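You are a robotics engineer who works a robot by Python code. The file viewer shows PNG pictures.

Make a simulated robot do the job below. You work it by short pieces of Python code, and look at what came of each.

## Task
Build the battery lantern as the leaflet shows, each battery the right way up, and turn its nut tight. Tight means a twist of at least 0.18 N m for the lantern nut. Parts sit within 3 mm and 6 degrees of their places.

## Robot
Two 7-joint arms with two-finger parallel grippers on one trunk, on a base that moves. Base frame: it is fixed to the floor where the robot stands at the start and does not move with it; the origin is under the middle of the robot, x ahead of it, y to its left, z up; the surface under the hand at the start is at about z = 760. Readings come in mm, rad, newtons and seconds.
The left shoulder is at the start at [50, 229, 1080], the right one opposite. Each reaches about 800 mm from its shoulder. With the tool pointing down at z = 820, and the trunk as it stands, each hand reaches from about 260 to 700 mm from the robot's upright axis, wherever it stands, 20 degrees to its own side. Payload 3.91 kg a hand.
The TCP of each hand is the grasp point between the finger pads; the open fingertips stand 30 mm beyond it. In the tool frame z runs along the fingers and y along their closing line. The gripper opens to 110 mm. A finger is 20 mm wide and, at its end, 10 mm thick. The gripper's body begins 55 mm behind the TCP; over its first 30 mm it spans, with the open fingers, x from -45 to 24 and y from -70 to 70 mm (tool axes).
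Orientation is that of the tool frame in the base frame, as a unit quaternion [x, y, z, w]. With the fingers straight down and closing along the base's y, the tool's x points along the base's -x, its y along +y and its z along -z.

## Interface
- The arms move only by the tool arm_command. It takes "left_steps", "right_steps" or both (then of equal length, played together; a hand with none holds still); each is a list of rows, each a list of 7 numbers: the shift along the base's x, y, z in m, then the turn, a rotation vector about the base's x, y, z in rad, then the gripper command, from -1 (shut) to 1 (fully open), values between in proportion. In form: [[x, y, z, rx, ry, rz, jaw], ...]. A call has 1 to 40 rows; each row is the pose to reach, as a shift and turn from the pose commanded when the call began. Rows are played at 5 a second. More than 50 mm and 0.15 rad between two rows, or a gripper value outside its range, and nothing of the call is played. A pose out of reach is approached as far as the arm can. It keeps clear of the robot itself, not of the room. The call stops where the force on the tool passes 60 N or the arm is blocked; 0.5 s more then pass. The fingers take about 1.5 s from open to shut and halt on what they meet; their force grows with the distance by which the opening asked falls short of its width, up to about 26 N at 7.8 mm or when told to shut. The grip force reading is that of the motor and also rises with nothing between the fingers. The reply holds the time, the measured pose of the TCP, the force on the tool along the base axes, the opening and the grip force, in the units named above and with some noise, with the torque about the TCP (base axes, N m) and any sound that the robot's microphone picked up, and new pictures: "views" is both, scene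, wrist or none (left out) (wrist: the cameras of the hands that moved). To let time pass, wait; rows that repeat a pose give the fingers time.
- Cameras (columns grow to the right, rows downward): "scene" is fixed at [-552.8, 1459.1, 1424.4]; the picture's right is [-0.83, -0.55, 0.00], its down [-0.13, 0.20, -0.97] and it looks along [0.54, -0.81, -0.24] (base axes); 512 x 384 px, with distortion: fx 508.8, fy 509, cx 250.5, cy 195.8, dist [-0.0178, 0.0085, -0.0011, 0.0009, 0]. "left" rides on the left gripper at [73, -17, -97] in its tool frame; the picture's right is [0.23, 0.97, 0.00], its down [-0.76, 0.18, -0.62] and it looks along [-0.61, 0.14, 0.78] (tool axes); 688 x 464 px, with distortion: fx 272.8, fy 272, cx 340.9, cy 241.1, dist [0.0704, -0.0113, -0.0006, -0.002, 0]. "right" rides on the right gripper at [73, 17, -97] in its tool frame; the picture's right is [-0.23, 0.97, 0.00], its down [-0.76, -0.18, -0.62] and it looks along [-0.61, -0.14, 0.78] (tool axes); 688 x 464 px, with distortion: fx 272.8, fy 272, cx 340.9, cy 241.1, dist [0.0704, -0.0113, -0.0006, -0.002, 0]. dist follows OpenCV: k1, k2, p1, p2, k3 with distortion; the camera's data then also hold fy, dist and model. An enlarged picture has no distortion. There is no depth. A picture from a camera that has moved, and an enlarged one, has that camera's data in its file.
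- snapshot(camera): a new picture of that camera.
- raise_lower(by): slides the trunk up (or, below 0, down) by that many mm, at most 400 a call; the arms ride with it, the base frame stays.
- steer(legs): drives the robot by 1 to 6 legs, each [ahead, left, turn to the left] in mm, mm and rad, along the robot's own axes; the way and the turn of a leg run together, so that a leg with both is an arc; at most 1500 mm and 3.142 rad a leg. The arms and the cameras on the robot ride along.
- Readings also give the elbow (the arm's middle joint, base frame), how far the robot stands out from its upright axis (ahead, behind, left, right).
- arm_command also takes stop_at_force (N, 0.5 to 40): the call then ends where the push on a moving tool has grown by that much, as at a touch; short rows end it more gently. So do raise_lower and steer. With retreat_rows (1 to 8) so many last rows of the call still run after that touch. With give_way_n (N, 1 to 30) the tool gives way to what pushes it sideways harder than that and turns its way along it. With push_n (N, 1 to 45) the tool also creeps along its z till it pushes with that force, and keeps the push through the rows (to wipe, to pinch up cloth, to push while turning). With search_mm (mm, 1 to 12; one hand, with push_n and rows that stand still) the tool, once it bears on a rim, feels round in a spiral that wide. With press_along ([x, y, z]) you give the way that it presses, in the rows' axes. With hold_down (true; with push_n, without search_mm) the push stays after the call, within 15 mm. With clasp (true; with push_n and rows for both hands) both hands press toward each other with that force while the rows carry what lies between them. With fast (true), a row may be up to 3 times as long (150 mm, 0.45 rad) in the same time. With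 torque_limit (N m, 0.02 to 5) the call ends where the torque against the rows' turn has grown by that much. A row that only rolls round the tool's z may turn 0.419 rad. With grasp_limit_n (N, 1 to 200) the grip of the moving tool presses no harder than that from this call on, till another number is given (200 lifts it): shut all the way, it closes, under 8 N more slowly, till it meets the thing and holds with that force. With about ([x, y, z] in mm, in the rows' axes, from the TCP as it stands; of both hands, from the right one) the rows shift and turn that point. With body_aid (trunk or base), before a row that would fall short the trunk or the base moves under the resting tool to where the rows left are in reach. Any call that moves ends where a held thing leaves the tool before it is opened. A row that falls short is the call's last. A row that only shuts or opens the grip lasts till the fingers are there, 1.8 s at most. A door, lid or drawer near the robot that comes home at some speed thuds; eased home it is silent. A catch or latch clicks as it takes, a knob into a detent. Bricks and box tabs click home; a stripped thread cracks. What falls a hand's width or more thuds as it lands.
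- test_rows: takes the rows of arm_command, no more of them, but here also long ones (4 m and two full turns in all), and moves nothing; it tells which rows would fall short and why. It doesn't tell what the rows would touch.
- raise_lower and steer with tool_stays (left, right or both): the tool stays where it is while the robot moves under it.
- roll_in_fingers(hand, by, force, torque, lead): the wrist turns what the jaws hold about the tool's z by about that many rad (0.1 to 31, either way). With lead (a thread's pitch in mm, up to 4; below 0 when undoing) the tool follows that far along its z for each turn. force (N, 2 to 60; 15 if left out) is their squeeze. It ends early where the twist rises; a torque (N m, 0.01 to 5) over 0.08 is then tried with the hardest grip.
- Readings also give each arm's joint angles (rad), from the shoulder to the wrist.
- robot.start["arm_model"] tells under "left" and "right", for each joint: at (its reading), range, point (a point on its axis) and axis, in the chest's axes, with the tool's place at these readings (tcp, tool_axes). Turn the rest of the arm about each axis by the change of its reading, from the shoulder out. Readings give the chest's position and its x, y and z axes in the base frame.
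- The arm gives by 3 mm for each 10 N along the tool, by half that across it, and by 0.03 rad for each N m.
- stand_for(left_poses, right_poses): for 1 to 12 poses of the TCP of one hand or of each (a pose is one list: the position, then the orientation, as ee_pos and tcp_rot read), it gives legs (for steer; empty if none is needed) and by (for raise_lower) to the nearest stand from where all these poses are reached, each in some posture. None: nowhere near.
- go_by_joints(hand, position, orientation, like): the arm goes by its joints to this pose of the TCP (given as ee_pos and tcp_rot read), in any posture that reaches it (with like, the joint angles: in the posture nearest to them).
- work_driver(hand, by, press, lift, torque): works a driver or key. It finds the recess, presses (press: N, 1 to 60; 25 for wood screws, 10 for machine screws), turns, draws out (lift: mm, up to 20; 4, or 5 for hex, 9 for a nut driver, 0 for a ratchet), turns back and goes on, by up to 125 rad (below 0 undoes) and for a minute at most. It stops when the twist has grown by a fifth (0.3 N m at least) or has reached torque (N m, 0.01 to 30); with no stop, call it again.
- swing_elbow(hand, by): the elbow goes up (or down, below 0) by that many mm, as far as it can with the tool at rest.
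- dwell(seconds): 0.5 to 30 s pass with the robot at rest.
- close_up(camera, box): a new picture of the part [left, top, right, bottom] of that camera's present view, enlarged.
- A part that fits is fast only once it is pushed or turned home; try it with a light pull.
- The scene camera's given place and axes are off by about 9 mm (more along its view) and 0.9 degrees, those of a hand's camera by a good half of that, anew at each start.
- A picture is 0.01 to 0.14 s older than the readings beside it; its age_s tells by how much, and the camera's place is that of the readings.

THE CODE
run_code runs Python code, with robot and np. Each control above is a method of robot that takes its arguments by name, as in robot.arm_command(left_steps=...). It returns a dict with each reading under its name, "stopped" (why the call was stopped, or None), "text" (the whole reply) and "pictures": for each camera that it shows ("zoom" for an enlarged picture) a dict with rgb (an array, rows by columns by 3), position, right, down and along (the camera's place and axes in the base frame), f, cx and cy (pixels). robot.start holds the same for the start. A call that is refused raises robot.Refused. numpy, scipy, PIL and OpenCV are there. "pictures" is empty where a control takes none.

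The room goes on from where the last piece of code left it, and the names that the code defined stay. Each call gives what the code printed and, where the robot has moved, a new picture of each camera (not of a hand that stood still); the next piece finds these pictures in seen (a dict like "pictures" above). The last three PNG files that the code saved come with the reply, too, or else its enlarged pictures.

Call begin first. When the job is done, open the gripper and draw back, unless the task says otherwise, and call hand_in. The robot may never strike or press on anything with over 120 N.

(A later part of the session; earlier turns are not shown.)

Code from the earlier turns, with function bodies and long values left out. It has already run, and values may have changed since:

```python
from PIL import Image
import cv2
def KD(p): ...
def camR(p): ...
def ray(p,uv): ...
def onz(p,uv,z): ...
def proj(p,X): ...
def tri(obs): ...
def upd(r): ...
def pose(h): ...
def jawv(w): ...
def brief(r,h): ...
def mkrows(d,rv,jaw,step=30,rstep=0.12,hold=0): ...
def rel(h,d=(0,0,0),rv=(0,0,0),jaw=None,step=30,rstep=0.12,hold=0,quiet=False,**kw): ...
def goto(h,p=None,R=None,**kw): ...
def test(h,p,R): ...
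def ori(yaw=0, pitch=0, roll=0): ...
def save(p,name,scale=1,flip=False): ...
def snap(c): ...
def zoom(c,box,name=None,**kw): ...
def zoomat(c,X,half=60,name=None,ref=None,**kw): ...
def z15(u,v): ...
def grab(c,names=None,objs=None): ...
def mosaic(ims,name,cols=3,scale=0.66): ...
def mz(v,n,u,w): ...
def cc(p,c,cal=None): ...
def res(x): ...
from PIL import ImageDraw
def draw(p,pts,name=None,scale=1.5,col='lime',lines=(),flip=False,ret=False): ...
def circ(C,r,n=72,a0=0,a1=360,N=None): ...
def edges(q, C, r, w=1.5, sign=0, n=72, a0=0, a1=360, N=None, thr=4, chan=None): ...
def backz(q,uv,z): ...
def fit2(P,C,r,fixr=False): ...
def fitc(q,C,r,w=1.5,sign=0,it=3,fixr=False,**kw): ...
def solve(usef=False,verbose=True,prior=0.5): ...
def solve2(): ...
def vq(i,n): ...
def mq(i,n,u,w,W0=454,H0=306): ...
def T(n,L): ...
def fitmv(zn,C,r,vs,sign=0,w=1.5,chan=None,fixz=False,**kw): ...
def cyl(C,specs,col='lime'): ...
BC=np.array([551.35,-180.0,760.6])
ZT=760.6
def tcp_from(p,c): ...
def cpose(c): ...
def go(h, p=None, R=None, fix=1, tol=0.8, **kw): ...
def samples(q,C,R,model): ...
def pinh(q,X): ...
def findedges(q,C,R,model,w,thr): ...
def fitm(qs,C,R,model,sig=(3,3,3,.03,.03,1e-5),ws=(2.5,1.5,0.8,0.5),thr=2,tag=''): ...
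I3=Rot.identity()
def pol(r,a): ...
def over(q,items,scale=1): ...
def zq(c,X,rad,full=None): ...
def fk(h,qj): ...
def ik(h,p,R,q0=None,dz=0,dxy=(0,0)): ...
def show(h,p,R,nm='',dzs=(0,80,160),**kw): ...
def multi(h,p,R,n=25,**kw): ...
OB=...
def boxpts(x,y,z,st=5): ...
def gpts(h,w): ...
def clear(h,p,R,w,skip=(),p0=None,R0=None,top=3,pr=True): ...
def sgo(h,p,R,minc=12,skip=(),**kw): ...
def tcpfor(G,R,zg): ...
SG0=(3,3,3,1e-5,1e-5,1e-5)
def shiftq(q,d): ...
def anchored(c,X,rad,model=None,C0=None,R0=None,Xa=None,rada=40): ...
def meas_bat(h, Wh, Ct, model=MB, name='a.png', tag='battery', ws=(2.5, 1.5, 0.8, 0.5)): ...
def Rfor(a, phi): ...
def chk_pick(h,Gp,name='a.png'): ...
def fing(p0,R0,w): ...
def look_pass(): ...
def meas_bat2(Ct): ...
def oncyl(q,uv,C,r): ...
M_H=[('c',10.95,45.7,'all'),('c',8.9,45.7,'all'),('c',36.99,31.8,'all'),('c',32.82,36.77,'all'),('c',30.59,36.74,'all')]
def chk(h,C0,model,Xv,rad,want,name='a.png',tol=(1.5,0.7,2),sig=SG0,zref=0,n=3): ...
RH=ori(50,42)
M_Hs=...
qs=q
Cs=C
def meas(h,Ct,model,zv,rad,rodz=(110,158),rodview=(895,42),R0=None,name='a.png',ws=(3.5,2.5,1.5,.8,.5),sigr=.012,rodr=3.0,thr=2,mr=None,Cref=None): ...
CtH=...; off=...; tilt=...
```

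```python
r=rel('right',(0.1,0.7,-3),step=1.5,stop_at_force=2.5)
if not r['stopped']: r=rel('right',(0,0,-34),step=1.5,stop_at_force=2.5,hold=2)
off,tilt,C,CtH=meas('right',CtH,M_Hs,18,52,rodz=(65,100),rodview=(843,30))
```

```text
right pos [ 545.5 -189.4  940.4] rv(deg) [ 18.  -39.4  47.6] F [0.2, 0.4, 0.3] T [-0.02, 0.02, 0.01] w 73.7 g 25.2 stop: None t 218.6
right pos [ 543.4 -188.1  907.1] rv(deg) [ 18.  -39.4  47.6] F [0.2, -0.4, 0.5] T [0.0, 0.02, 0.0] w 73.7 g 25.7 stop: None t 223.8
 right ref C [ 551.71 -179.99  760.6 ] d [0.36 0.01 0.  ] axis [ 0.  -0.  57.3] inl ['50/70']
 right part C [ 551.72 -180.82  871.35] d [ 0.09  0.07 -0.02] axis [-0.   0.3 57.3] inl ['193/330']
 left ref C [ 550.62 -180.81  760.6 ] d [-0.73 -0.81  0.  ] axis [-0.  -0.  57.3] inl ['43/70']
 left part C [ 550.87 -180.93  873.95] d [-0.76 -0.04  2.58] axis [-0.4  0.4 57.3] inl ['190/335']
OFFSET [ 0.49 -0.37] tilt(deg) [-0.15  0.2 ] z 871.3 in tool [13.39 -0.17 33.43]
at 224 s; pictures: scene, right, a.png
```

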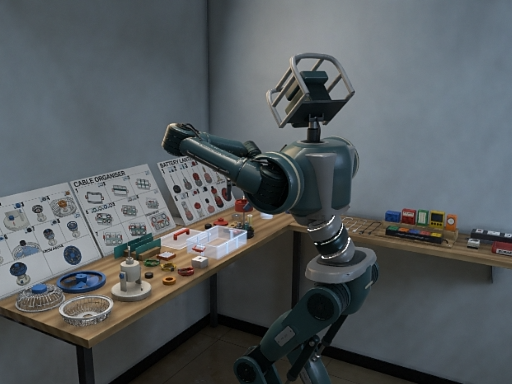

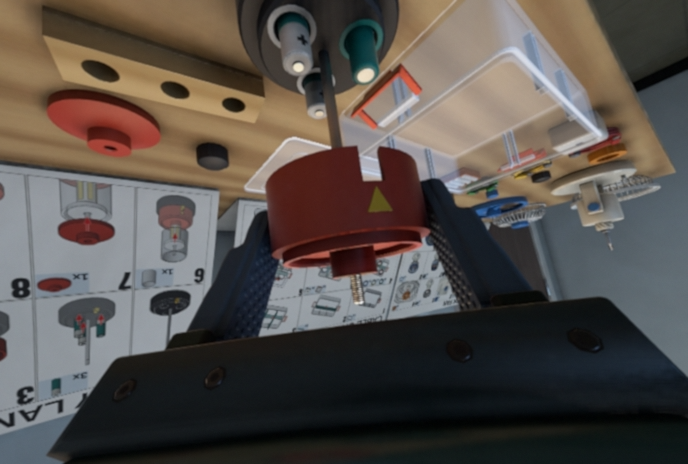

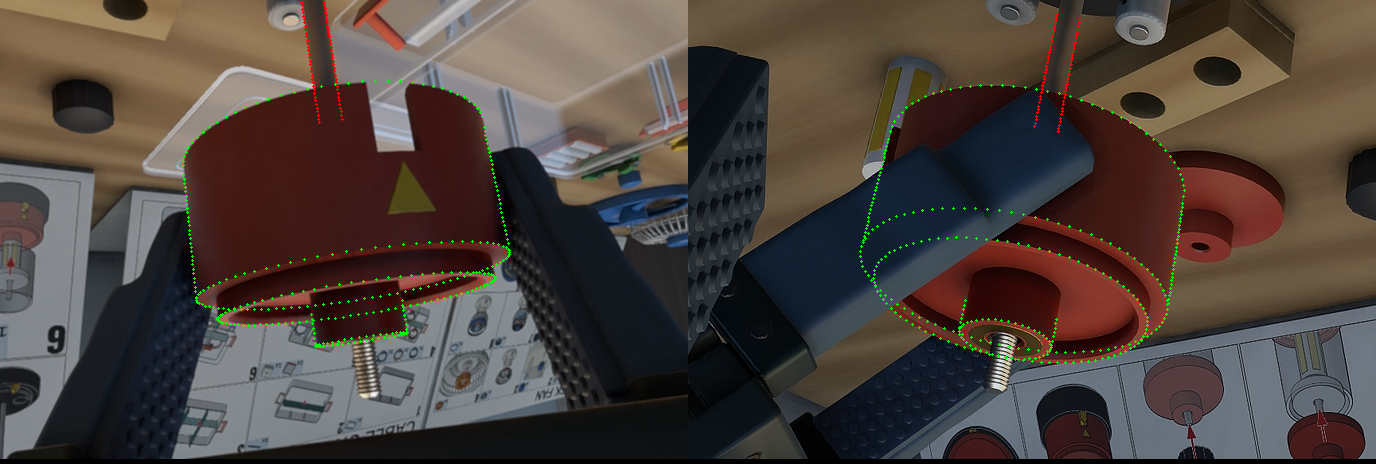

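```python
r=rel('right',(-0.3,0.3,-35),step=2.5,stop_at_force=3,hold=1)
if not r['stopped']: r=rel('right',(0,0,-28),step=2.5,stop_at_force=3,hold=2)
full=snap('right');p0,R0=tcp_from(full,'right');Ch=p0+R0.apply(CtH);print(Ch)
q=zq('right',Ch+[0,0,0],45,full);C,R=fitm([q],Ch,I3,M_Hs,sig=(2,2,2,.02,.02,1e-5),tag='held')
M_B2=[('s',41.8,3,27),('c',41.75,27.9,'near'),('c',40.55,30,'near'),('c',33.2,36.3,'near')]
Cb_,_=fitm([q],BC,I3,M_B2,sig=SG0,tag='base')
save(over(q,[(C,R,M_Hs,'lime'),(Cb_,I3,M_B2,'red')],1.5),'a.png')
qs=zq('right',Ch+[-34,-15,-2],20,full);save(qs,'b.png',scale=1.5);Cs=C
```

```text
right pos [ 543.9 -188.4  871.4] rv(deg) [ 18.  -39.4  47.6] F [0.0, -0.3, -0.2] T [0.01, 0.03, -0.01] w 73.7 g 25.3 stop: None t 227.2
right pos [ 544.1 -188.9  843.4] rv(deg) [ 18.  -39.4  47.6] F [-0.1, -0.1, -0.3] T [-0.02, -0.01, 0.0] w 73.6 g 25.5 stop: None t 230.2
[ 551.08  -181.357  808.592]
held C [ 550.91 -181.48  808.69] d [-0.17 -0.13  0.1 ] axis [-0.1  0.3 57.3] inl ['200/330']
base C [ 551.05 -180.84  762.4 ] d [-0.3  -0.84  1.8 ] axis [ 0.  -0.  57.3] inl ['54/156']
at 230 s; pictures: scene, right, a.png, b.png
```

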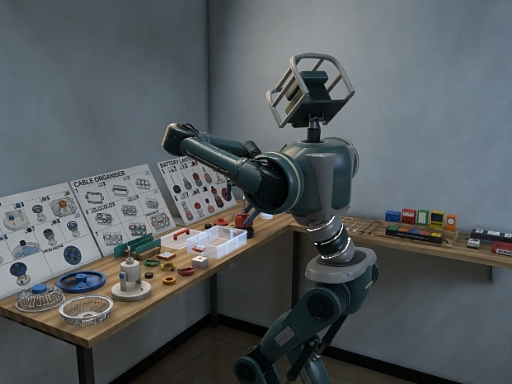

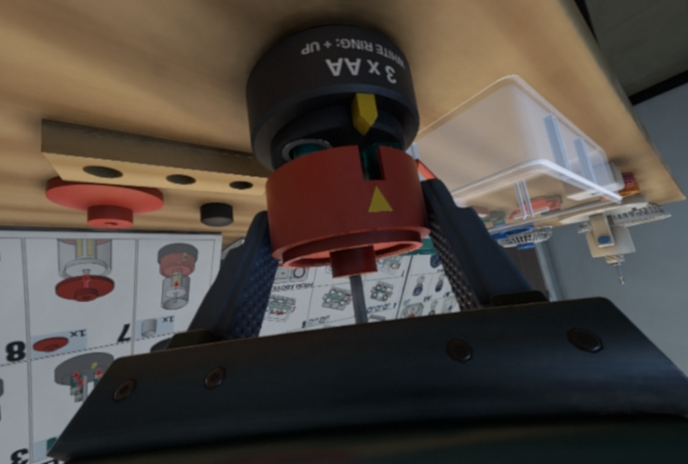

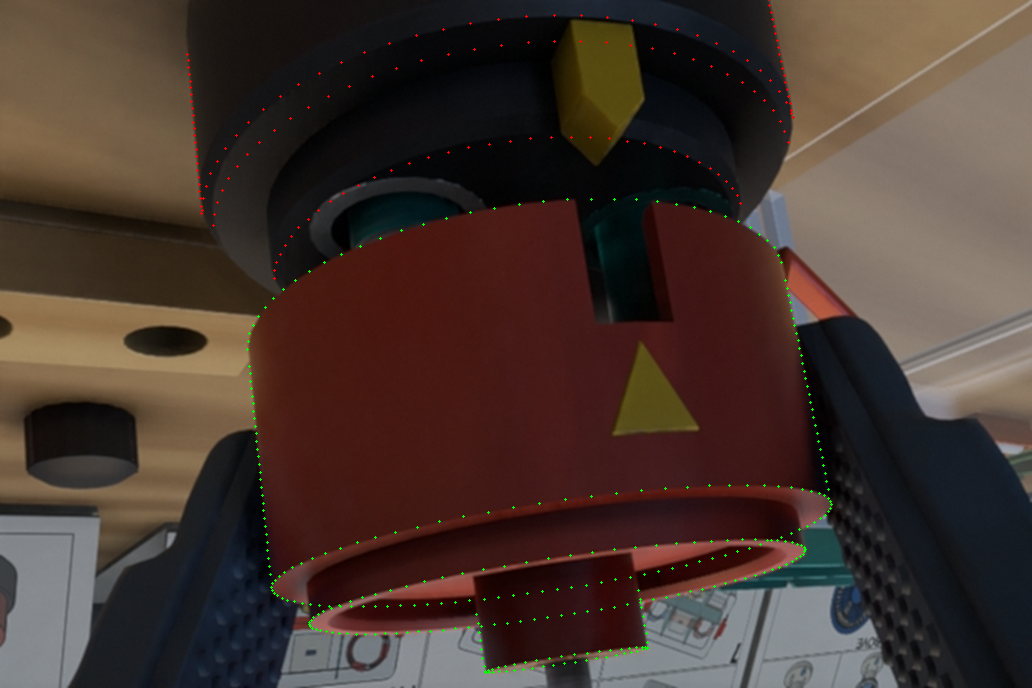

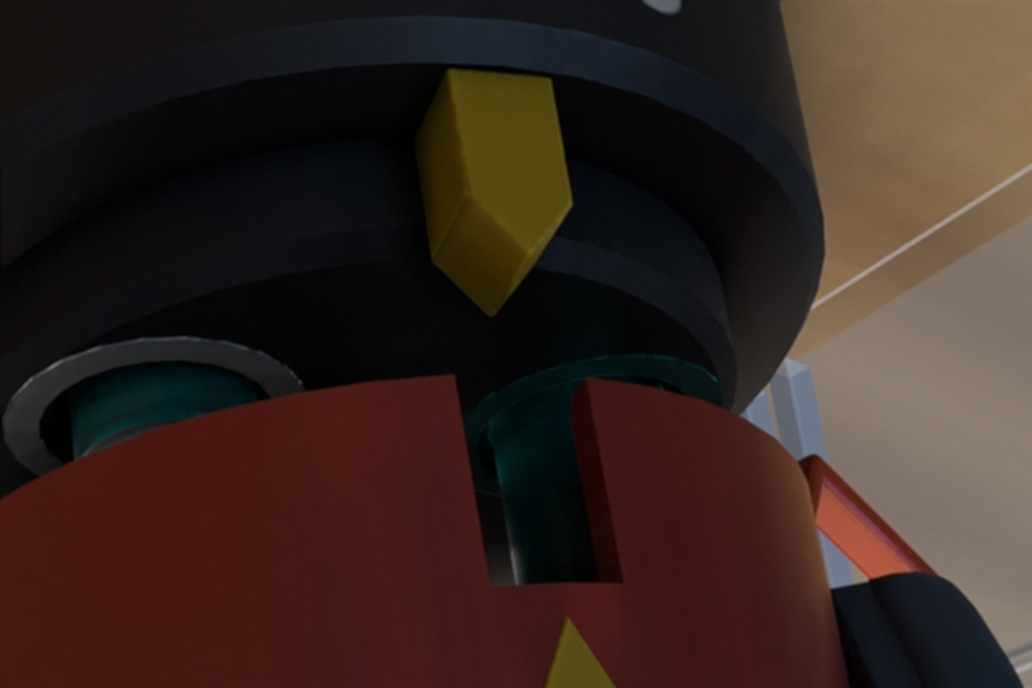

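```python
print('key',[oncyl(qs,z15(*uv),Cs,39.8) for uv in [(449,70),(550,77),(470,197),(571,205),(527,278)]])
print('slot',[oncyl(qs,z15(*uv),Cs,37) for uv in [(454,375),(587,380),(567,618)]])
r=rel('right',(0,0.4,-21),step=1,stop_at_force=4,hold=2)
full=snap('right');p0,R0=tcp_from(full,'right');Ch=p0+R0.apply(CtH);print(Ch)
q=zq('right',Ch+[0,0,8],45,full);ql=zq('left',Ch+[0,0,8],50)
mosaic([q,ql],'a.png',cols=2,scale=1)
```

```text
key [(np.float64(-152.0), np.float64(789.7)), (np.float64(-162.0), np.float64(789.5)), (np.float64(-152.0), np.float64(798.5)), (np.float64(-161.8), np.float64(798.6)), (np.float64(-156.0), np.float64(804.0))]
slot [(np.float64(-149.1), np.float64(808.8)), (np.float64(-163.1), np.float64(808.9)), (np.float64(-156.4), np.float64(825.0))]
right pos [ 544.  -187.8  824. ] rv(deg) [ 18.  -39.3  47.6] F [-0.7, -1.0, 0.9] T [0.03, -0.01, -0.04] w 73.6 g 25.9 stop: stopped in row 23 (right hand): the force on the tool changed by as much as was asked; the commanded pose now lies on the row's line, as far along as the tool got t 235.3
[ 551.44  -179.494  788.809]
at 235 s; pictures: scene, right, a.png
```

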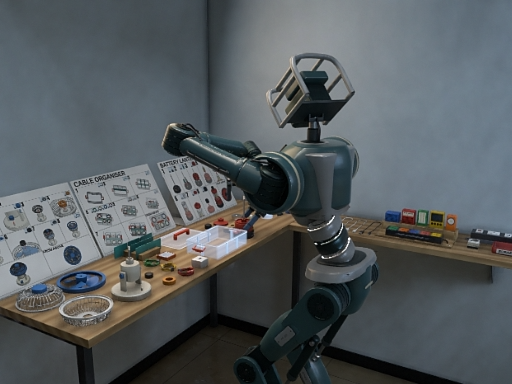

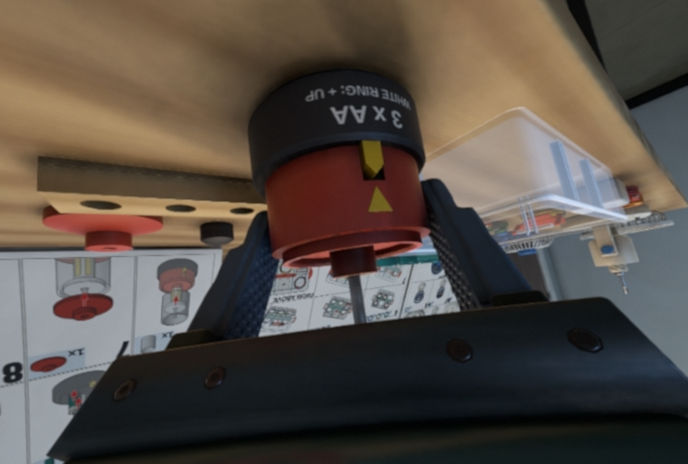

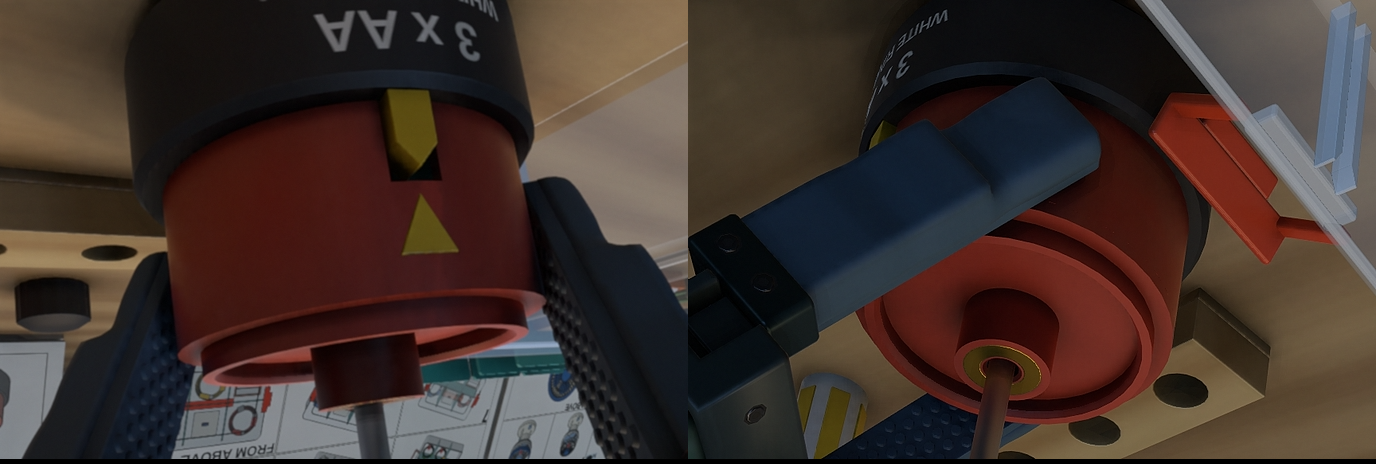

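```python
r=rel('right',jaw=jawv(90),hold=1)
r=rel('right',RH.apply([0,0,-50])+[-10,-12,0],step=12)
OB['hous']=(551.3,-180.2,37,828);OB['hub']=(551.3,-180.2,11,837)
for k in ('w1','w2','wt'): OB.pop(k)
sgo('right',[520,-300,930],ori(50,15),fix=0)
full=snap('right');q=zq('right',BC+[0,0,55],50,full)
Ch,_=fitm([q],BC+[0,0,30],I3,M_H,sig=(3,3,3,.02,.02,1e-5),tag='housing');Cb_,_=fitm([q],BC,I3,[('c',41.75,27.9,'all'),('c',40.55,30,'near'),('s',41.8,3,27)],sig=SG0,tag='base')
save(over(q,[(Ch,I3,M_H,'lime')]),'a.png')
LC=np.array([612.7,-317.15,ZT])
def unwrap(q,C,r,z0,z1,a0=0,a1=360):
    t=np.radians(np.arange(a0,a1,0.5));z=np.arange(z1,z0,-0.25);T_,Z=np.meshgrid(t,z)
    X=np.stack([C[0]+r*np.cos(T_),C[1]+r*np.sin(T_),C[2]+Z],-1);uv=proj(q,X.reshape(-1,3)).reshape(*T_.shape,2).astype(np.float32)
    im=cv2.remap(q['rgb'],uv[...,0],uv[...,1],cv2.INTER_LINEAR);vis=((np.array(q['position'])-X)[...,:2]*np.stack([np.cos(T_),np.sin(T_)],-1)).sum(-1)>0
    return im*vis[...,None]
U=np.vstack([unwrap(vq(i,'led'),LC,11.2,10,40) for i in (0,1,2,5,6,8)]).astype(np.uint8)
im=Image.fromarray(U);d=ImageDraw.Draw(im)
for a in range(0,360,30): d.line([(a*2,0),(a*2,10)],fill='white');d.text((a*2+2,10),str(a))
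im.save('b.png')
```

```text
right pos [ 544.  -187.9  823.9] rv(deg) [ 18.  -39.3  47.6] F [-0.6, 0.3, 0.1] T [0.0, 0.0, -0.01] w 89.5 g 0.0 stop: None t 236.2
right pos [ 512.9 -223.5  860.6] rv(deg) [ 18.  -39.6  47.5] F [-0.7, 0.0, 0.6] T [0.0, 0.04, 0.02] w 89.5 g 0.2 stop: None t 237.8
  clear: [('fing-hous', 23.4), ('fing-base', 38.9), ('fing-hub', 43.9)]
right at [ 519.6 -300.8  933. ] err [-0.4 -0.8  3. ] [ 0.08 -0.2   0.02] F [-0.2, 0.5, -0.7] w 89.5 elbow [243.4, -513.6, 1096.3]
housing C [ 550.95 -180.06  790.91] d [-0.4  -0.06  0.31] axis [ 0.1 -0.1 57.3] inl ['226/348']
base C [ 551.59 -180.03  760.4 ] d [ 0.24 -0.03 -0.2 ] axis [-0.  -0.  57.3] inl ['90/177']
at 239 s; pictures: scene, right, a.png, b.png
```

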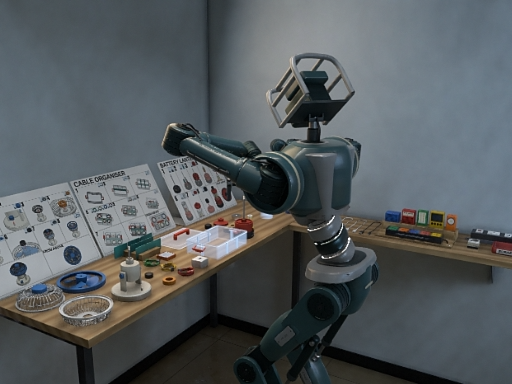

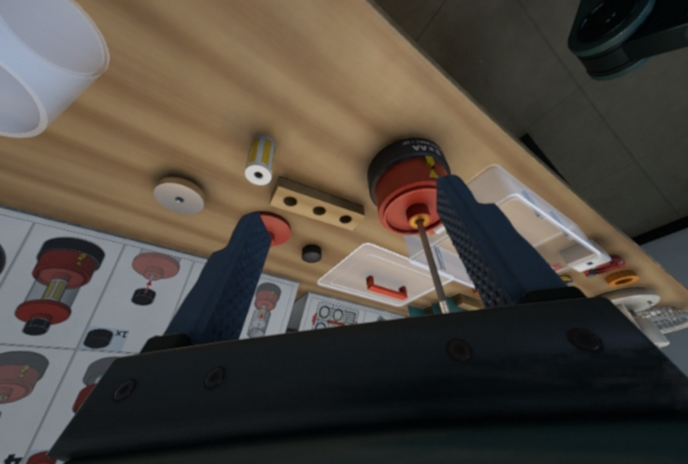

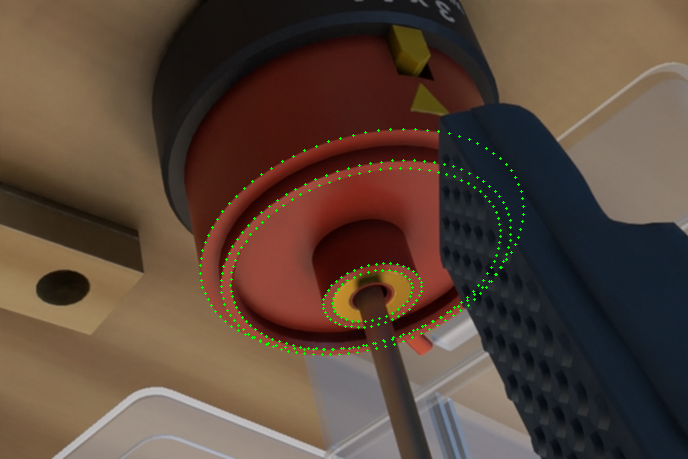

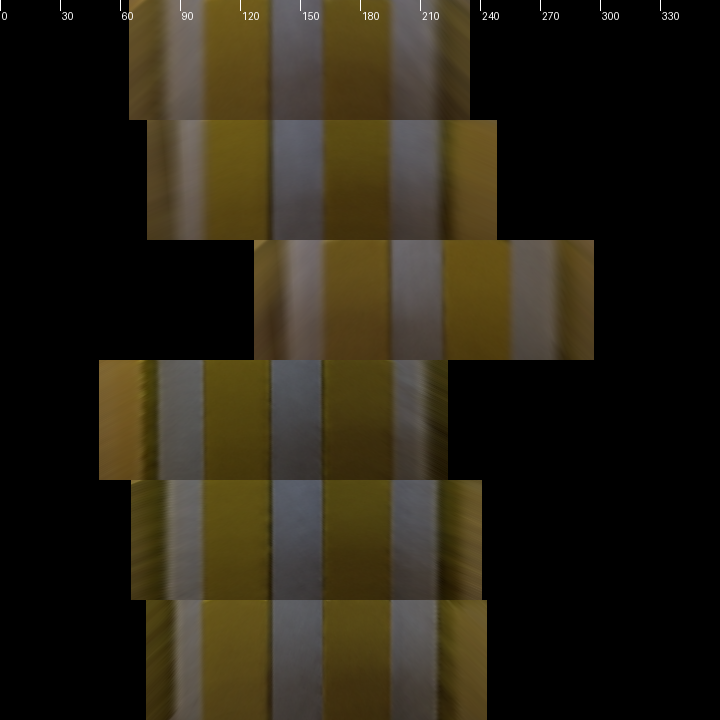

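```python
Ry=ori(28.5,0)
sgo('right',[LC[0],LC[1],880],Ry,fix=0,jaw=jawv(42))
M_L=[('c',11.05,46,'all'),('c',4.1,46,'all'),('c',11,0,'near'),('s',11.1,38,45),('s',11.1,1,6)]
C,p0,R0=chk('right',LC,M_L,LC+[0,0,25],35,np.array([0,0.2,119.]),tol=(2,1.5,4))
sgo('right',[C[0],C[1],817],Ry,fix=0,minc=5,step=12)
C,p0,R0=chk('right',LC,M_L,LC+[0,0,25],35,np.array([0,0.1,56.5]),tol=(1.2,0.6,1.5),n=4)
r=rel('right',jaw=-1,hold=2)
assert 18<r['right_grip_width']<25
r=rel('right',(0,0,30),step=8,hold=1);del OB['led']
full=snap('right');p0,R0=tcp_from(full,'right');q=zq('right',p0-[0,0,30],35,full)
C,R=fitm([q],p0+R0.apply([0,0,56.5]),I3,M_L,sig=(2,2,2,.02,.02,1e-5),tag='held');CtL=R0.inv().apply(C-p0);print(CtL)
save(over(q,[(C,R,M_L,'lime')]),'b.png')
```

```text
clear: [('fing-led', 54.3), ('fing-hous', 58.0), ('body-rod', 58.8)]
right at [ 613.3 -317.7  878.4] err [ 0.6 -0.5 -1.6] [-0.1   0.41 -0.18] F [0.4, 0.2, -0.3] w 42.3 elbow [353.2, -465.4, 1074.4]
part C [ 613.63 -317.63  758.21] d [ 0.93 -0.48 -2.39] axis [ 0.  -0.  57.3] inl ['79/114']
  in tool [ -1.17  -0.36 120.14]
  clear: [('fing-led', 8.8), ('fing-holder', 13.9), ('fing-table', 26.4)]
right at [ 612.5 -316.9  817.3] err [-1.1  0.7  0.3] [ 0.24 -0.06 -0.03] F [0.0, 0.5, -0.6] w 42.3 elbow [355.0, -460.0, 1049.8]
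part C [ 612.91 -316.58  758.53] d [ 0.21  0.57 -2.07] axis [ 0.   0.  57.3] inl ['83/114']
  in tool [-0.31 -0.07 58.73]
part C [ 613.99 -317.93  759.19] d [ 1.29 -0.78 -1.41] axis [-0.  -0.  57.3] inl ['81/114']
  in tool [-0.44  1.11 56.27]
part C [ 613.03 -317.59  759.23] d [ 0.33 -0.44 -1.37] axis [ 0.  -0.  57.3] inl ['78/114']
  in tool [ 0.43 -0.1  57.21]
right pos [ 613.3 -316.8  815.8] rv(deg) [ 0.1 -0.2 28.4] F [-0.7, -0.6, -0.2] T [0.03, -0.01, -0.01] w 20.4 g 26.0 stop: None t 244.6
right pos [ 612.8 -316.4  846. ] rv(deg) [ 0.2 -0.3 28.1] F [0.3, -0.5, -1.0] T [0.01, 0.0, -0.03] w 20.4 g 25.3 stop: None t 245.7
held C [ 615.4  -315.37  788.74] d [ 2.13 -0.01 -2.33] axis [-1.6 -0.4 57.3] inl ['54/114']
[-1.851 -1.02  58.843]
at 246 s; pictures: scene, right, a.png, b.png
```

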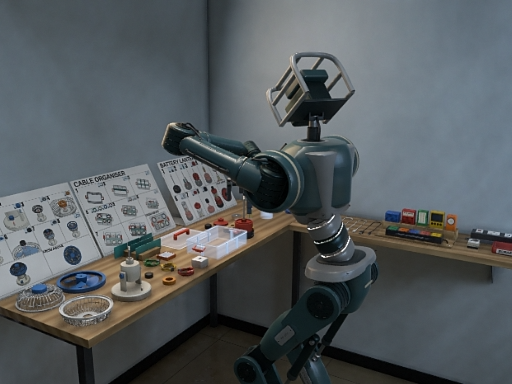

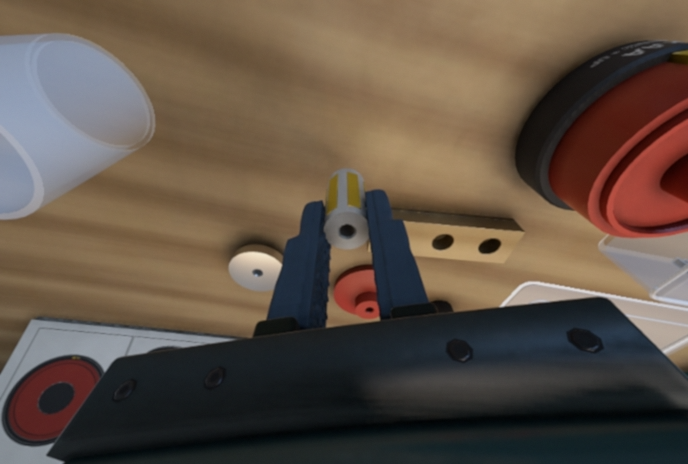

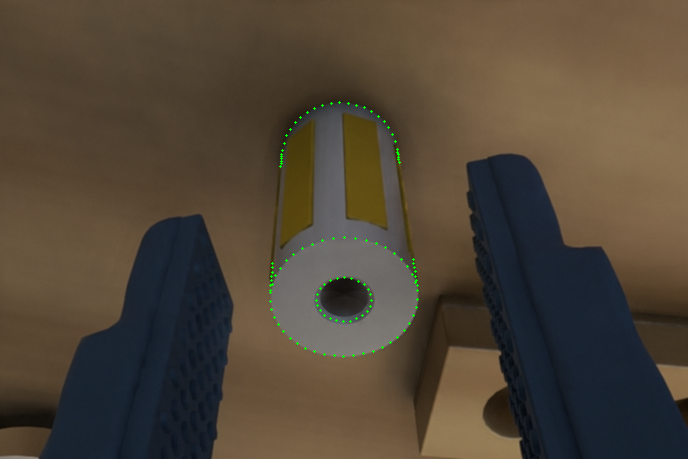

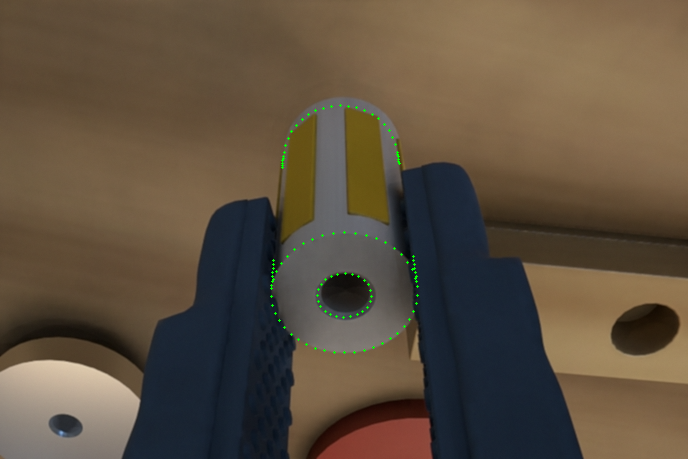

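```python
CtL=np.array([0.3,-0.1,57.0]);RV=ori(53.4,0)
sgo('left',[455,-50,985],ori(-45,42),fix=0)
sgo('right',[605,-300,1005],ori(40,0),fix=0)
sgo('right',np.array([551.3,-180.3,942])-RV.apply(CtL),RV,step=25,minc=10)
ML2=[[('c',11.05,46,'all'),('c',4.1,46,'all'),('s',11.3,7,24),('c',11,0,'near')],[('s',11.3,7,24),('s',11.0,0.5,5),('c',11,0,'near'),('s',11.0,41,45.5)]]
off,tilt,C,Ct_=meas('right',CtL,ML2,15,32,rodz=(110,150),rodview=(895,35),ws=(2.5,1.5,.8,.5),sigr=.006)
```

```text
clear: [('fing-box', 133.1), ('fing-rod', 138.5), ('fing-hous', 171.2)]
left at [457.5 -49.4 983.4] err [ 2.5  0.6 -1.6] [-0.    0.27 -0.01] F [0.5, -0.5, -0.1] w 110.0 elbow [468.3, 313.4, 1204.6]
  clear: [('fing-holder', 40.3), ('fing-table', 56.3), ('body-rod', 71.2)]
right at [ 604.2 -300.  1003.2] err [-0.8 -0.  -1.8] [-0.34  0.13  0.03] F [-0.2, -0.5, -0.1] w 20.4 elbow [365.8, -462.7, 1110.4]
  clear: [('fing-rod', 38.0), ('body-rod', 122.7), ('fing-hub', 132.0)]
right at [ 551.8 -179.9  999.1] err [0.4 0.1 0.1] [0.03 0.13 0.  ] F [0.0, 0.4, 1.0] w 20.4 elbow [403.3, -426.5, 1104.1]
 right ref C [ 551.6  -178.89  760.61] d [0.25 1.11 0.01] axis [ 0.   0.  57.3] inl ['79/80']
 right part C [ 551.49 -180.83  942.59] d [-0.11 -0.6   0.5 ] axis [ 0.1  0.2 57.3] inl ['62/122']
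 left ref C [ 551.08 -180.41  760.6 ] d [-0.27 -0.41  0.  ] axis [-0.  -0.  57.3] inl ['71/80']
 left part C [ 550.85 -179.69  944.83] d [-0.74  0.54  2.74] axis [ 0.1  0.1 57.3] inl ['25/80']
OFFSET [ 1.19 -0.72] tilt(deg) [0.09 0.14] z 942.6 in tool [ 0.85 -0.37 56.5 ]
at 250 s; pictures: scene, right, left, a.png
```

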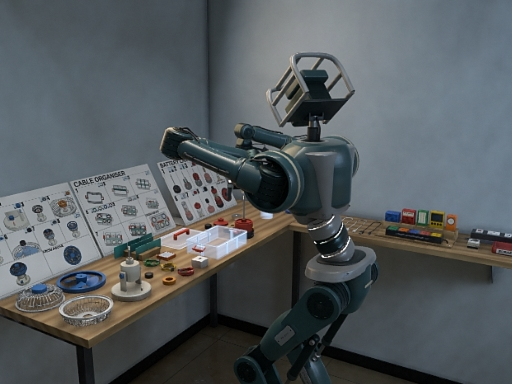

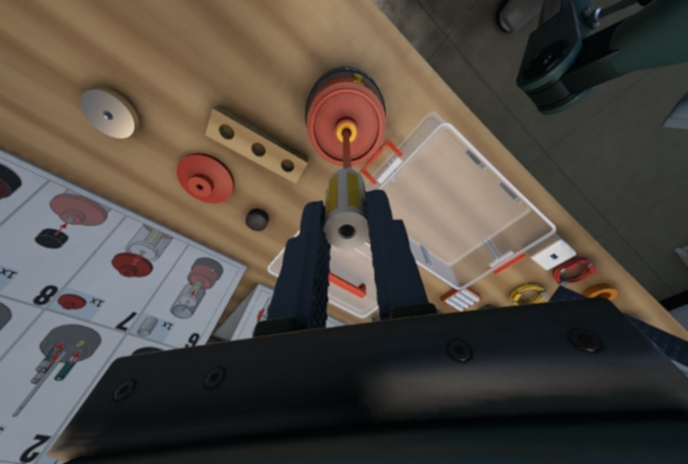

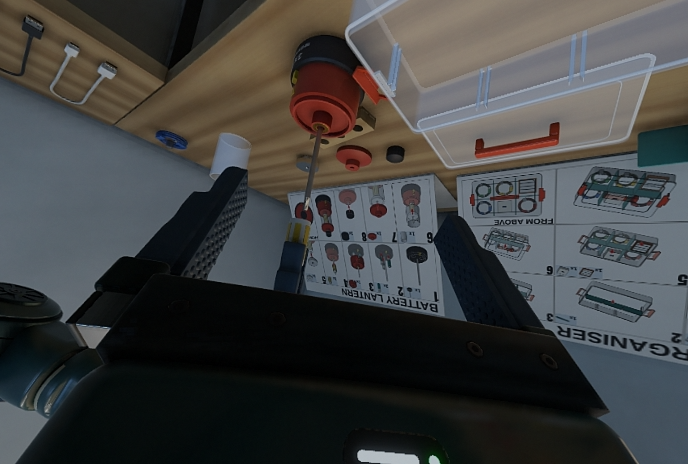

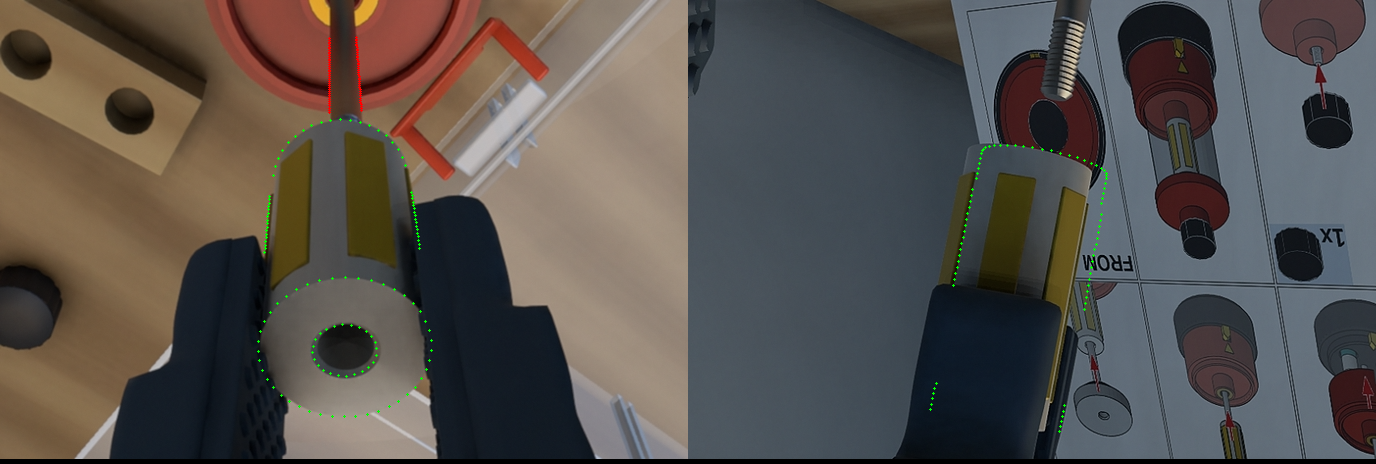

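```python
def score(q,C,R,m):
    e,n=findedges(q,C,R,m,0.5,2)
    if not len(e): return 0
    uv,dep=pinh(q,C+R.apply(e[:,:3]));return (np.abs(((uv-e[:,3:5])*e[:,5:7]).sum(1)*dep/q['f'])<0.15).sum()/n
def meas(h,Ct,model,zv,rad,rodz=(110,158),rodview=(895,42),R0=None,name='a.png',ws=(2,1.2,.8,.5),sigr=.012,rodr=3.0,thr=2,mr=None,Cref=None,zo=2.3):
    o='left' if h=='right' else 'right';mr=mr or [('s',rodr,*rodz)];ims=[];A=[];b=[];ax=[]
    Cref=BC if Cref is None else Cref
    ms=model if isinstance(model[0],list) else [model]*2
    for c,m in zip((h,o),ms):
        full=snap(c);qa=zq(c,[Cref[0],Cref[1],rodview[0]],rodview[1],full)
        Ca,_=fitm([qa],Cref,I3,mr,sig=(1,1,1,1e-5,1e-5,1e-5),ws=(2.2,1.2,.7,.5),tag=' '+c+' ref')
        v=(Cref-qa['position'])[:2];v/=np.linalg.norm(v);n=np.array([-v[1],v[0],0])
        p0,Rt=tcp_from(full,c)
        if c==h: pr,Rr=p0,Rt;Cp=pr+Rr.apply(Ct)
        q=zq(c,Cp+[0,0,zv],rad,full);cand=[]
        for s in ([0] if c==h else [-4,-2,0,2,4]):
            C,R=fitm([q],Cp+n*s+[0,0,0 if c==h else zo],R0 or I3,m,sig=(2,2,3,sigr,sigr,1e-5),ws=ws,tag=None,thr=thr);cand.append((score(q,C,R,m),C,R))
        sc_,C,R=max(cand,key=lambda a:a[0]);print(' ',c,'part',C.round(2),'score %.2f'%sc_,'lateral %.2f'%((C-Ca)@n))
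        if c==h: Ch,Rh_=C,R
        A.append(n[:2]);b.append((C-Ca)@n);ax.append(R.apply([0,0,1])@n)
        ims.append(over(q,[(C,R,m,'lime'),(Ca,I3,mr,'red')]))
    off=np.linalg.solve(A,b);tilt=np.degrees(np.linalg.solve(A,ax))
    print('OFFSET',off.round(2),'tilt(deg)',tilt.round(2),'z',Ch[2].round(1),'in tool',Rr.inv().apply(Ch-pr).round(2))
    mosaic(ims,name,cols=2,scale=1)
    return off,tilt,Ch,Rr.inv().apply(Ch-pr)
off,tilt,C,Ct_=meas('right',CtL,ML2,15,32,rodz=(110,150),rodview=(895,35),sigr=.015)
```

```text
right ref C [ 551.59 -178.89  760.61] d [0.24 1.11 0.01] axis [ 0.   0.  57.3] inl ['78/80']
  right part [ 551.55 -180.79  942.16] score 0.57 lateral -1.36
 left ref C [ 551.08 -180.41  760.6 ] d [-0.27 -0.41  0.  ] axis [-0.  -0.  57.3] inl ['69/80']
  left part [ 548.89 -181.46  945.  ] score 0.81 lateral -2.30
OFFSET [-0.72 -2.54] tilt(deg) [0.07 0.18] z 942.2 in tool [ 0.78 -0.41 56.93]
at 250 s; pictures: a.png
```

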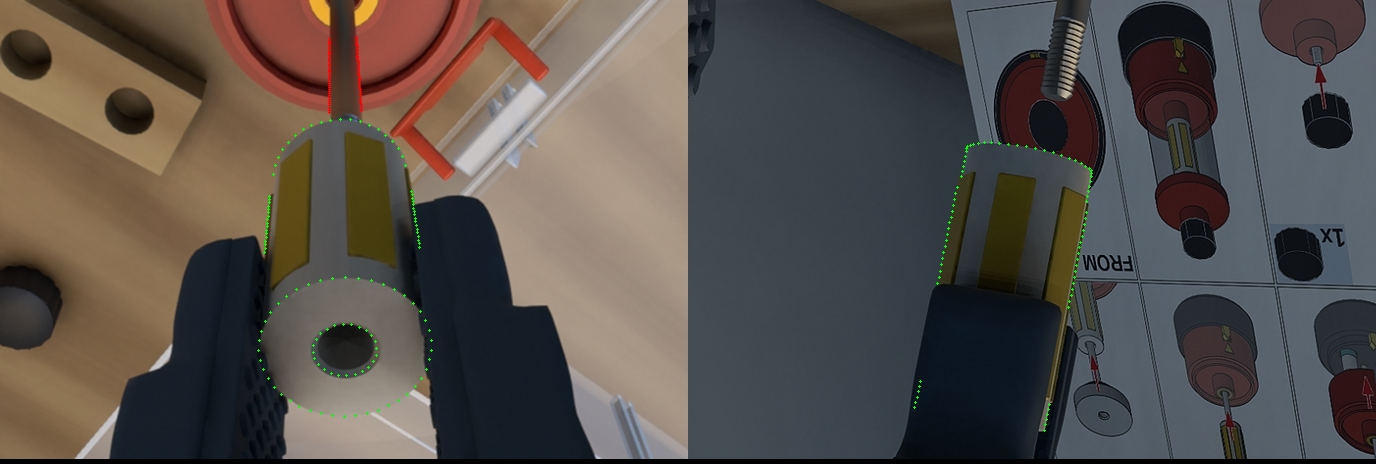

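```python
CtL=Ct_
def servo(Ct,model,zv,rad,zgoal,tol=0.7,n=4,zc=0,**kw):
    global off,tilt,C
    for i in range(n):
        e=off+np.radians(tilt)*zc;dz=min(0,zgoal-C[2])
        if np.linalg.norm(e)<tol and dz>-1.5: break
        k=1 if np.linalg.norm(e)>1.2 else 0.8
        r=rel('right',(-k*e[0],-k*e[1],dz),step=4,hold=3,quiet=True)
        off,tilt,C,_=meas('right',Ct,model,zv,rad,**kw)
servo(CtL,ML2,15,32,934.5,rodz=(110,148),rodview=(890,35),sigr=.012)
```

```text
right ref C [ 551.45 -178.98  760.61] d [0.1  1.02 0.01] axis [-0.   0.  57.3] inl ['74/76']
  right part [ 551.56 -178.88  936.38] score 0.56 lateral -0.01
 left ref C [ 550.97 -180.54  760.6 ] d [-0.38 -0.54  0.  ] axis [-0.  -0.  57.3] inl ['71/76']
  left part [ 549.49 -178.83  938.18] score 0.75 lateral 0.15
OFFSET [0.12 0.09] tilt(deg) [-0.01  0.14] z 936.4 in tool [ 0.76 -0.4  56.91]
 right ref C [ 552.36 -180.13  760.61] d [ 1.01 -0.13  0.01] axis [ 0.  -0.  57.3] inl ['72/76']
  right part [ 551.72 -179.43  931.95] score 0.55 lateral 0.94
 left ref C [ 550.97 -180.54  760.6 ] d [-0.38 -0.54  0.  ] axis [-0.  -0.  57.3] inl ['70/76']
  left part [ 549.85 -178.8   935.73] score 0.79 lateral 0.42
OFFSET [-0.35  0.96] tilt(deg) [0.1  0.16] z 931.9 in tool [ 0.73 -0.42 56.99]
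 right ref C [ 551.99 -179.41  760.61] d [0.64 0.59 0.01] axis [ 0.   0.  57.3] inl ['67/76']
  right part [ 552.82 -178.88  933.85] score 0.60 lateral -0.17
 left ref C [ 550.97 -180.54  760.6 ] d [-0.38 -0.54  0.  ] axis [-0.  -0.  57.3] inl ['71/76']
  left part [ 549.88 -179.19  935.82] score 0.80 lateral 0.17
OFFSET [ 0.25 -0.  ] tilt(deg) [0.04 0.17] z 933.9 in tool [ 0.73 -0.42 57.01]
at 254 s; pictures: scene, right, a.png
```

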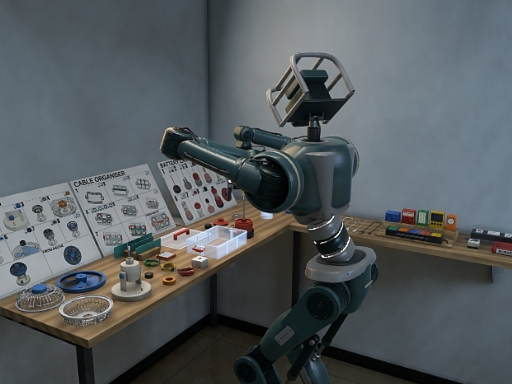

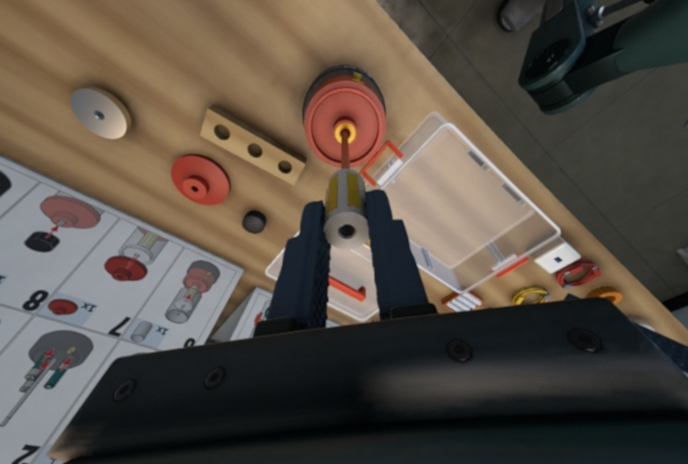

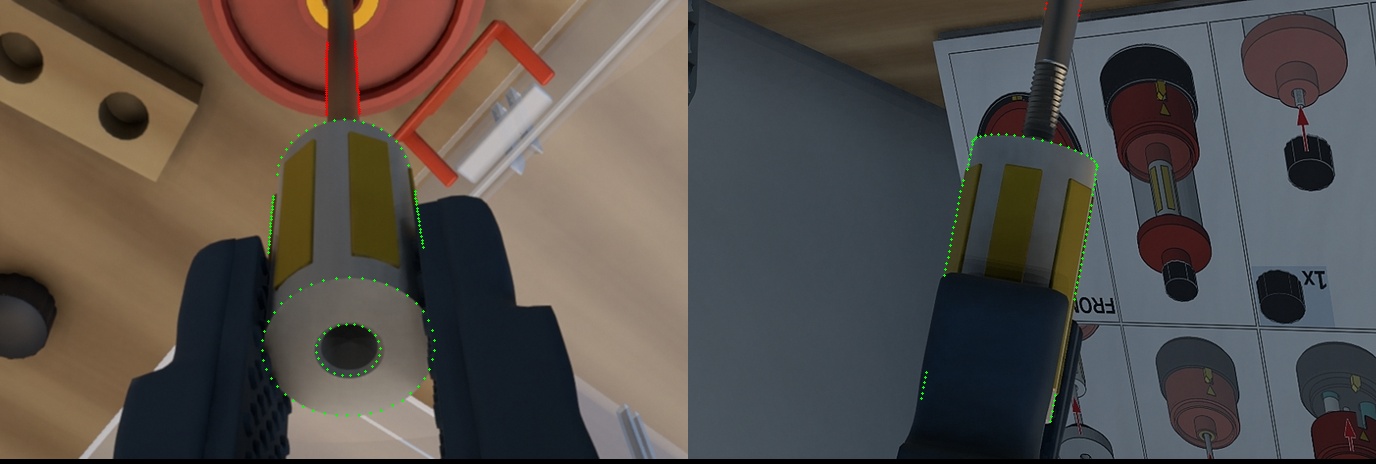

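```python
r=rel('right',(0,0,-16),step=1.5,stop_at_force=2.5,hold=1)
if not r['stopped']: r=rel('right',(0,0,-70),step=2.5,stop_at_force=3,hold=1)
p0,R0=cpose('right');print(p0+R0.apply(CtL))
mosaic([zq('right',p0-[0,0,40],40),zq('left',p0-[0,0,20],60)],'a.png',cols=2,scale=1)
```

```text
right pos [ 551.7 -177.7  975.7] rv(deg) [ 0.1  0.2 53.2] F [0.2, -1.2, -0.1] T [-0.06, -0.03, -0.02] w 20.4 g 26.1 stop: None t 256.4
right pos [ 553.5 -178.6  902.8] rv(deg) [ 0.1  0.2 53.2] F [-0.5, -0.2, -0.6] T [0.01, -0.01, -0.02] w 20.4 g 26.2 stop: None t 262.4
[ 551.417 -180.063  847.52 ]
at 262 s; pictures: scene, right, a.png
```

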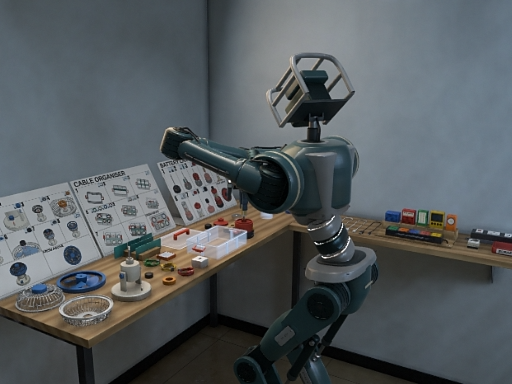

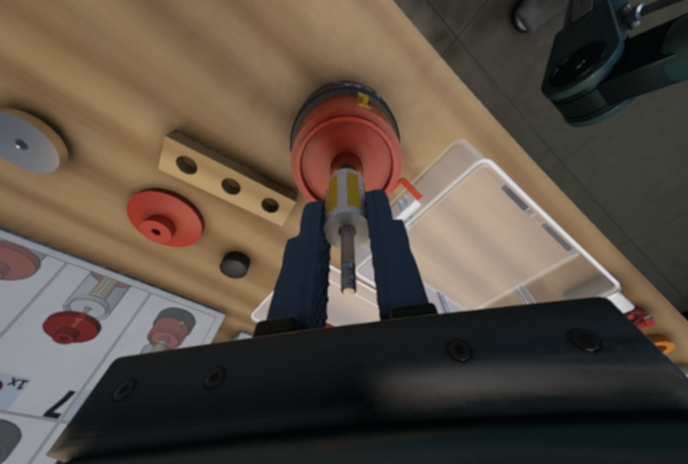

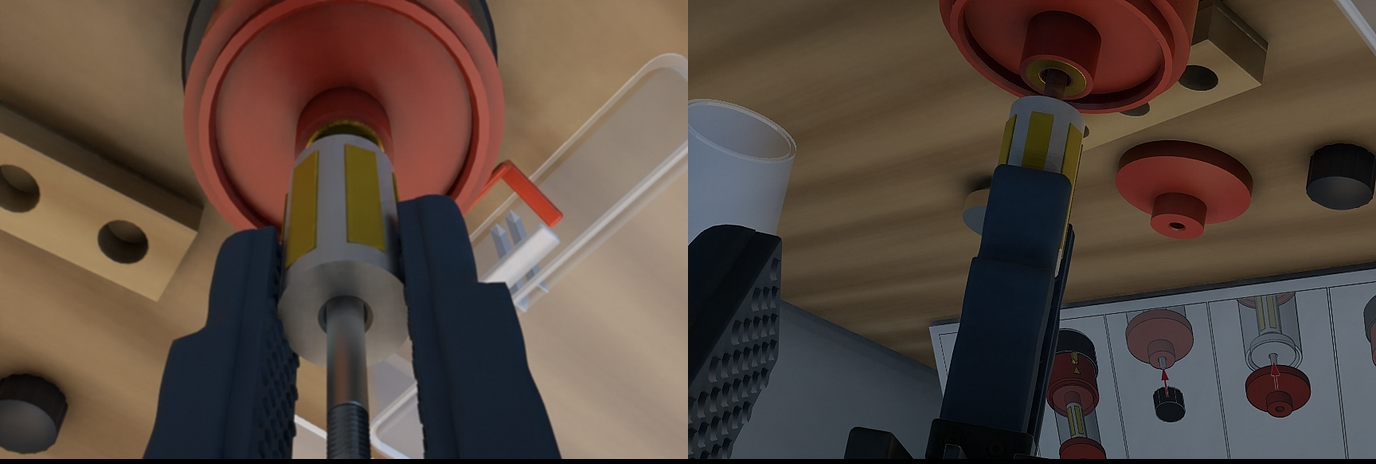

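```python
r=rel('right',(0,0,-15),step=1,stop_at_force=3,hold=1)
p0,R0=cpose('right');print(p0+R0.apply(CtL))
r=rel('right',jaw=jawv(44),hold=1)
r=rel('right',(0,0,95),step=15,hold=1)
OB['led']=(551.3,-180.2,11.5,883)
save(zq('left',[551.3,-180.2,865],55),'b.png')
RC=np.array([714.7,-362.65,ZT])
sgo('right',[650,-300,985],RV,fix=0,jaw=jawv(66))
sgo('right',[RC[0],RC[1],850],RV,fix=0)
M_R=[('c',22.86,18.3,'all'),('c',4.2,18.3,'all')]
C,p0,R0=chk('right',RC,M_R,RC+[0,0,12],35,np.array([0,0.2,89.]),tol=(2,1.5,4),sig=(3,3,1,1e-5,1e-5,1e-5))
```

```text
right pos [ 551.7 -178.2  892.1] rv(deg) [ 0.1  0.2 53.2] F [0.1, 0.0, 0.4] T [0.01, -0.01, -0.04] w 20.4 g 26.2 stop: stopped in row 16 (right hand): the force on the tool changed by as much as was asked; the commanded pose now lies on the row's line, as far along as the tool got t 266.1
[ 551.515 -179.607  835.062]
right pos [ 551.7 -178.3  892. ] rv(deg) [ 0.1  0.2 53.2] F [-0.3, -0.1, 0.0] T [0.03, 0.04, 0.03] w 44.1 g 0.1 stop: None t 267.1
right pos [ 552.8 -178.2  986.8] rv(deg) [ 0.1  0.2 53.2] F [-0.3, -0.6, -1.2] T [0.02, -0.03, -0.02] w 44.1 g 0.1 stop: None t 269.2
  clear: [('fing-rod', 24.3), ('fing-led', 72.5), ('body-rod', 109.1)]
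right at [ 649.3 -299.4  983.9] err [-0.7  0.6 -1.1] [ 0.06 -0.28  0.03] F [-0.4, -0.1, -0.3] w 65.8 elbow [390.0, -437.0, 1102.7]
  clear: [('fing-refl', 42.2), ('fing-cap', 57.1), ('fing-table', 59.4)]
right at [ 713.2 -363.9  852.6] err [-1.5 -1.2  2.6] [ 0.2  -0.01 -0.02] F [-0.2, 0.6, 0.1] w 65.8 elbow [416.6, -403.8, 1059.8]
part C [ 714.99 -362.51  759.63] d [ 0.29  0.14 -0.97] axis [ 0.   0.  57.3] inl ['96/114']
  in tool [-1.89 -0.81 92.96]
at 273 s; pictures: scene, right, b.png, a.png
```

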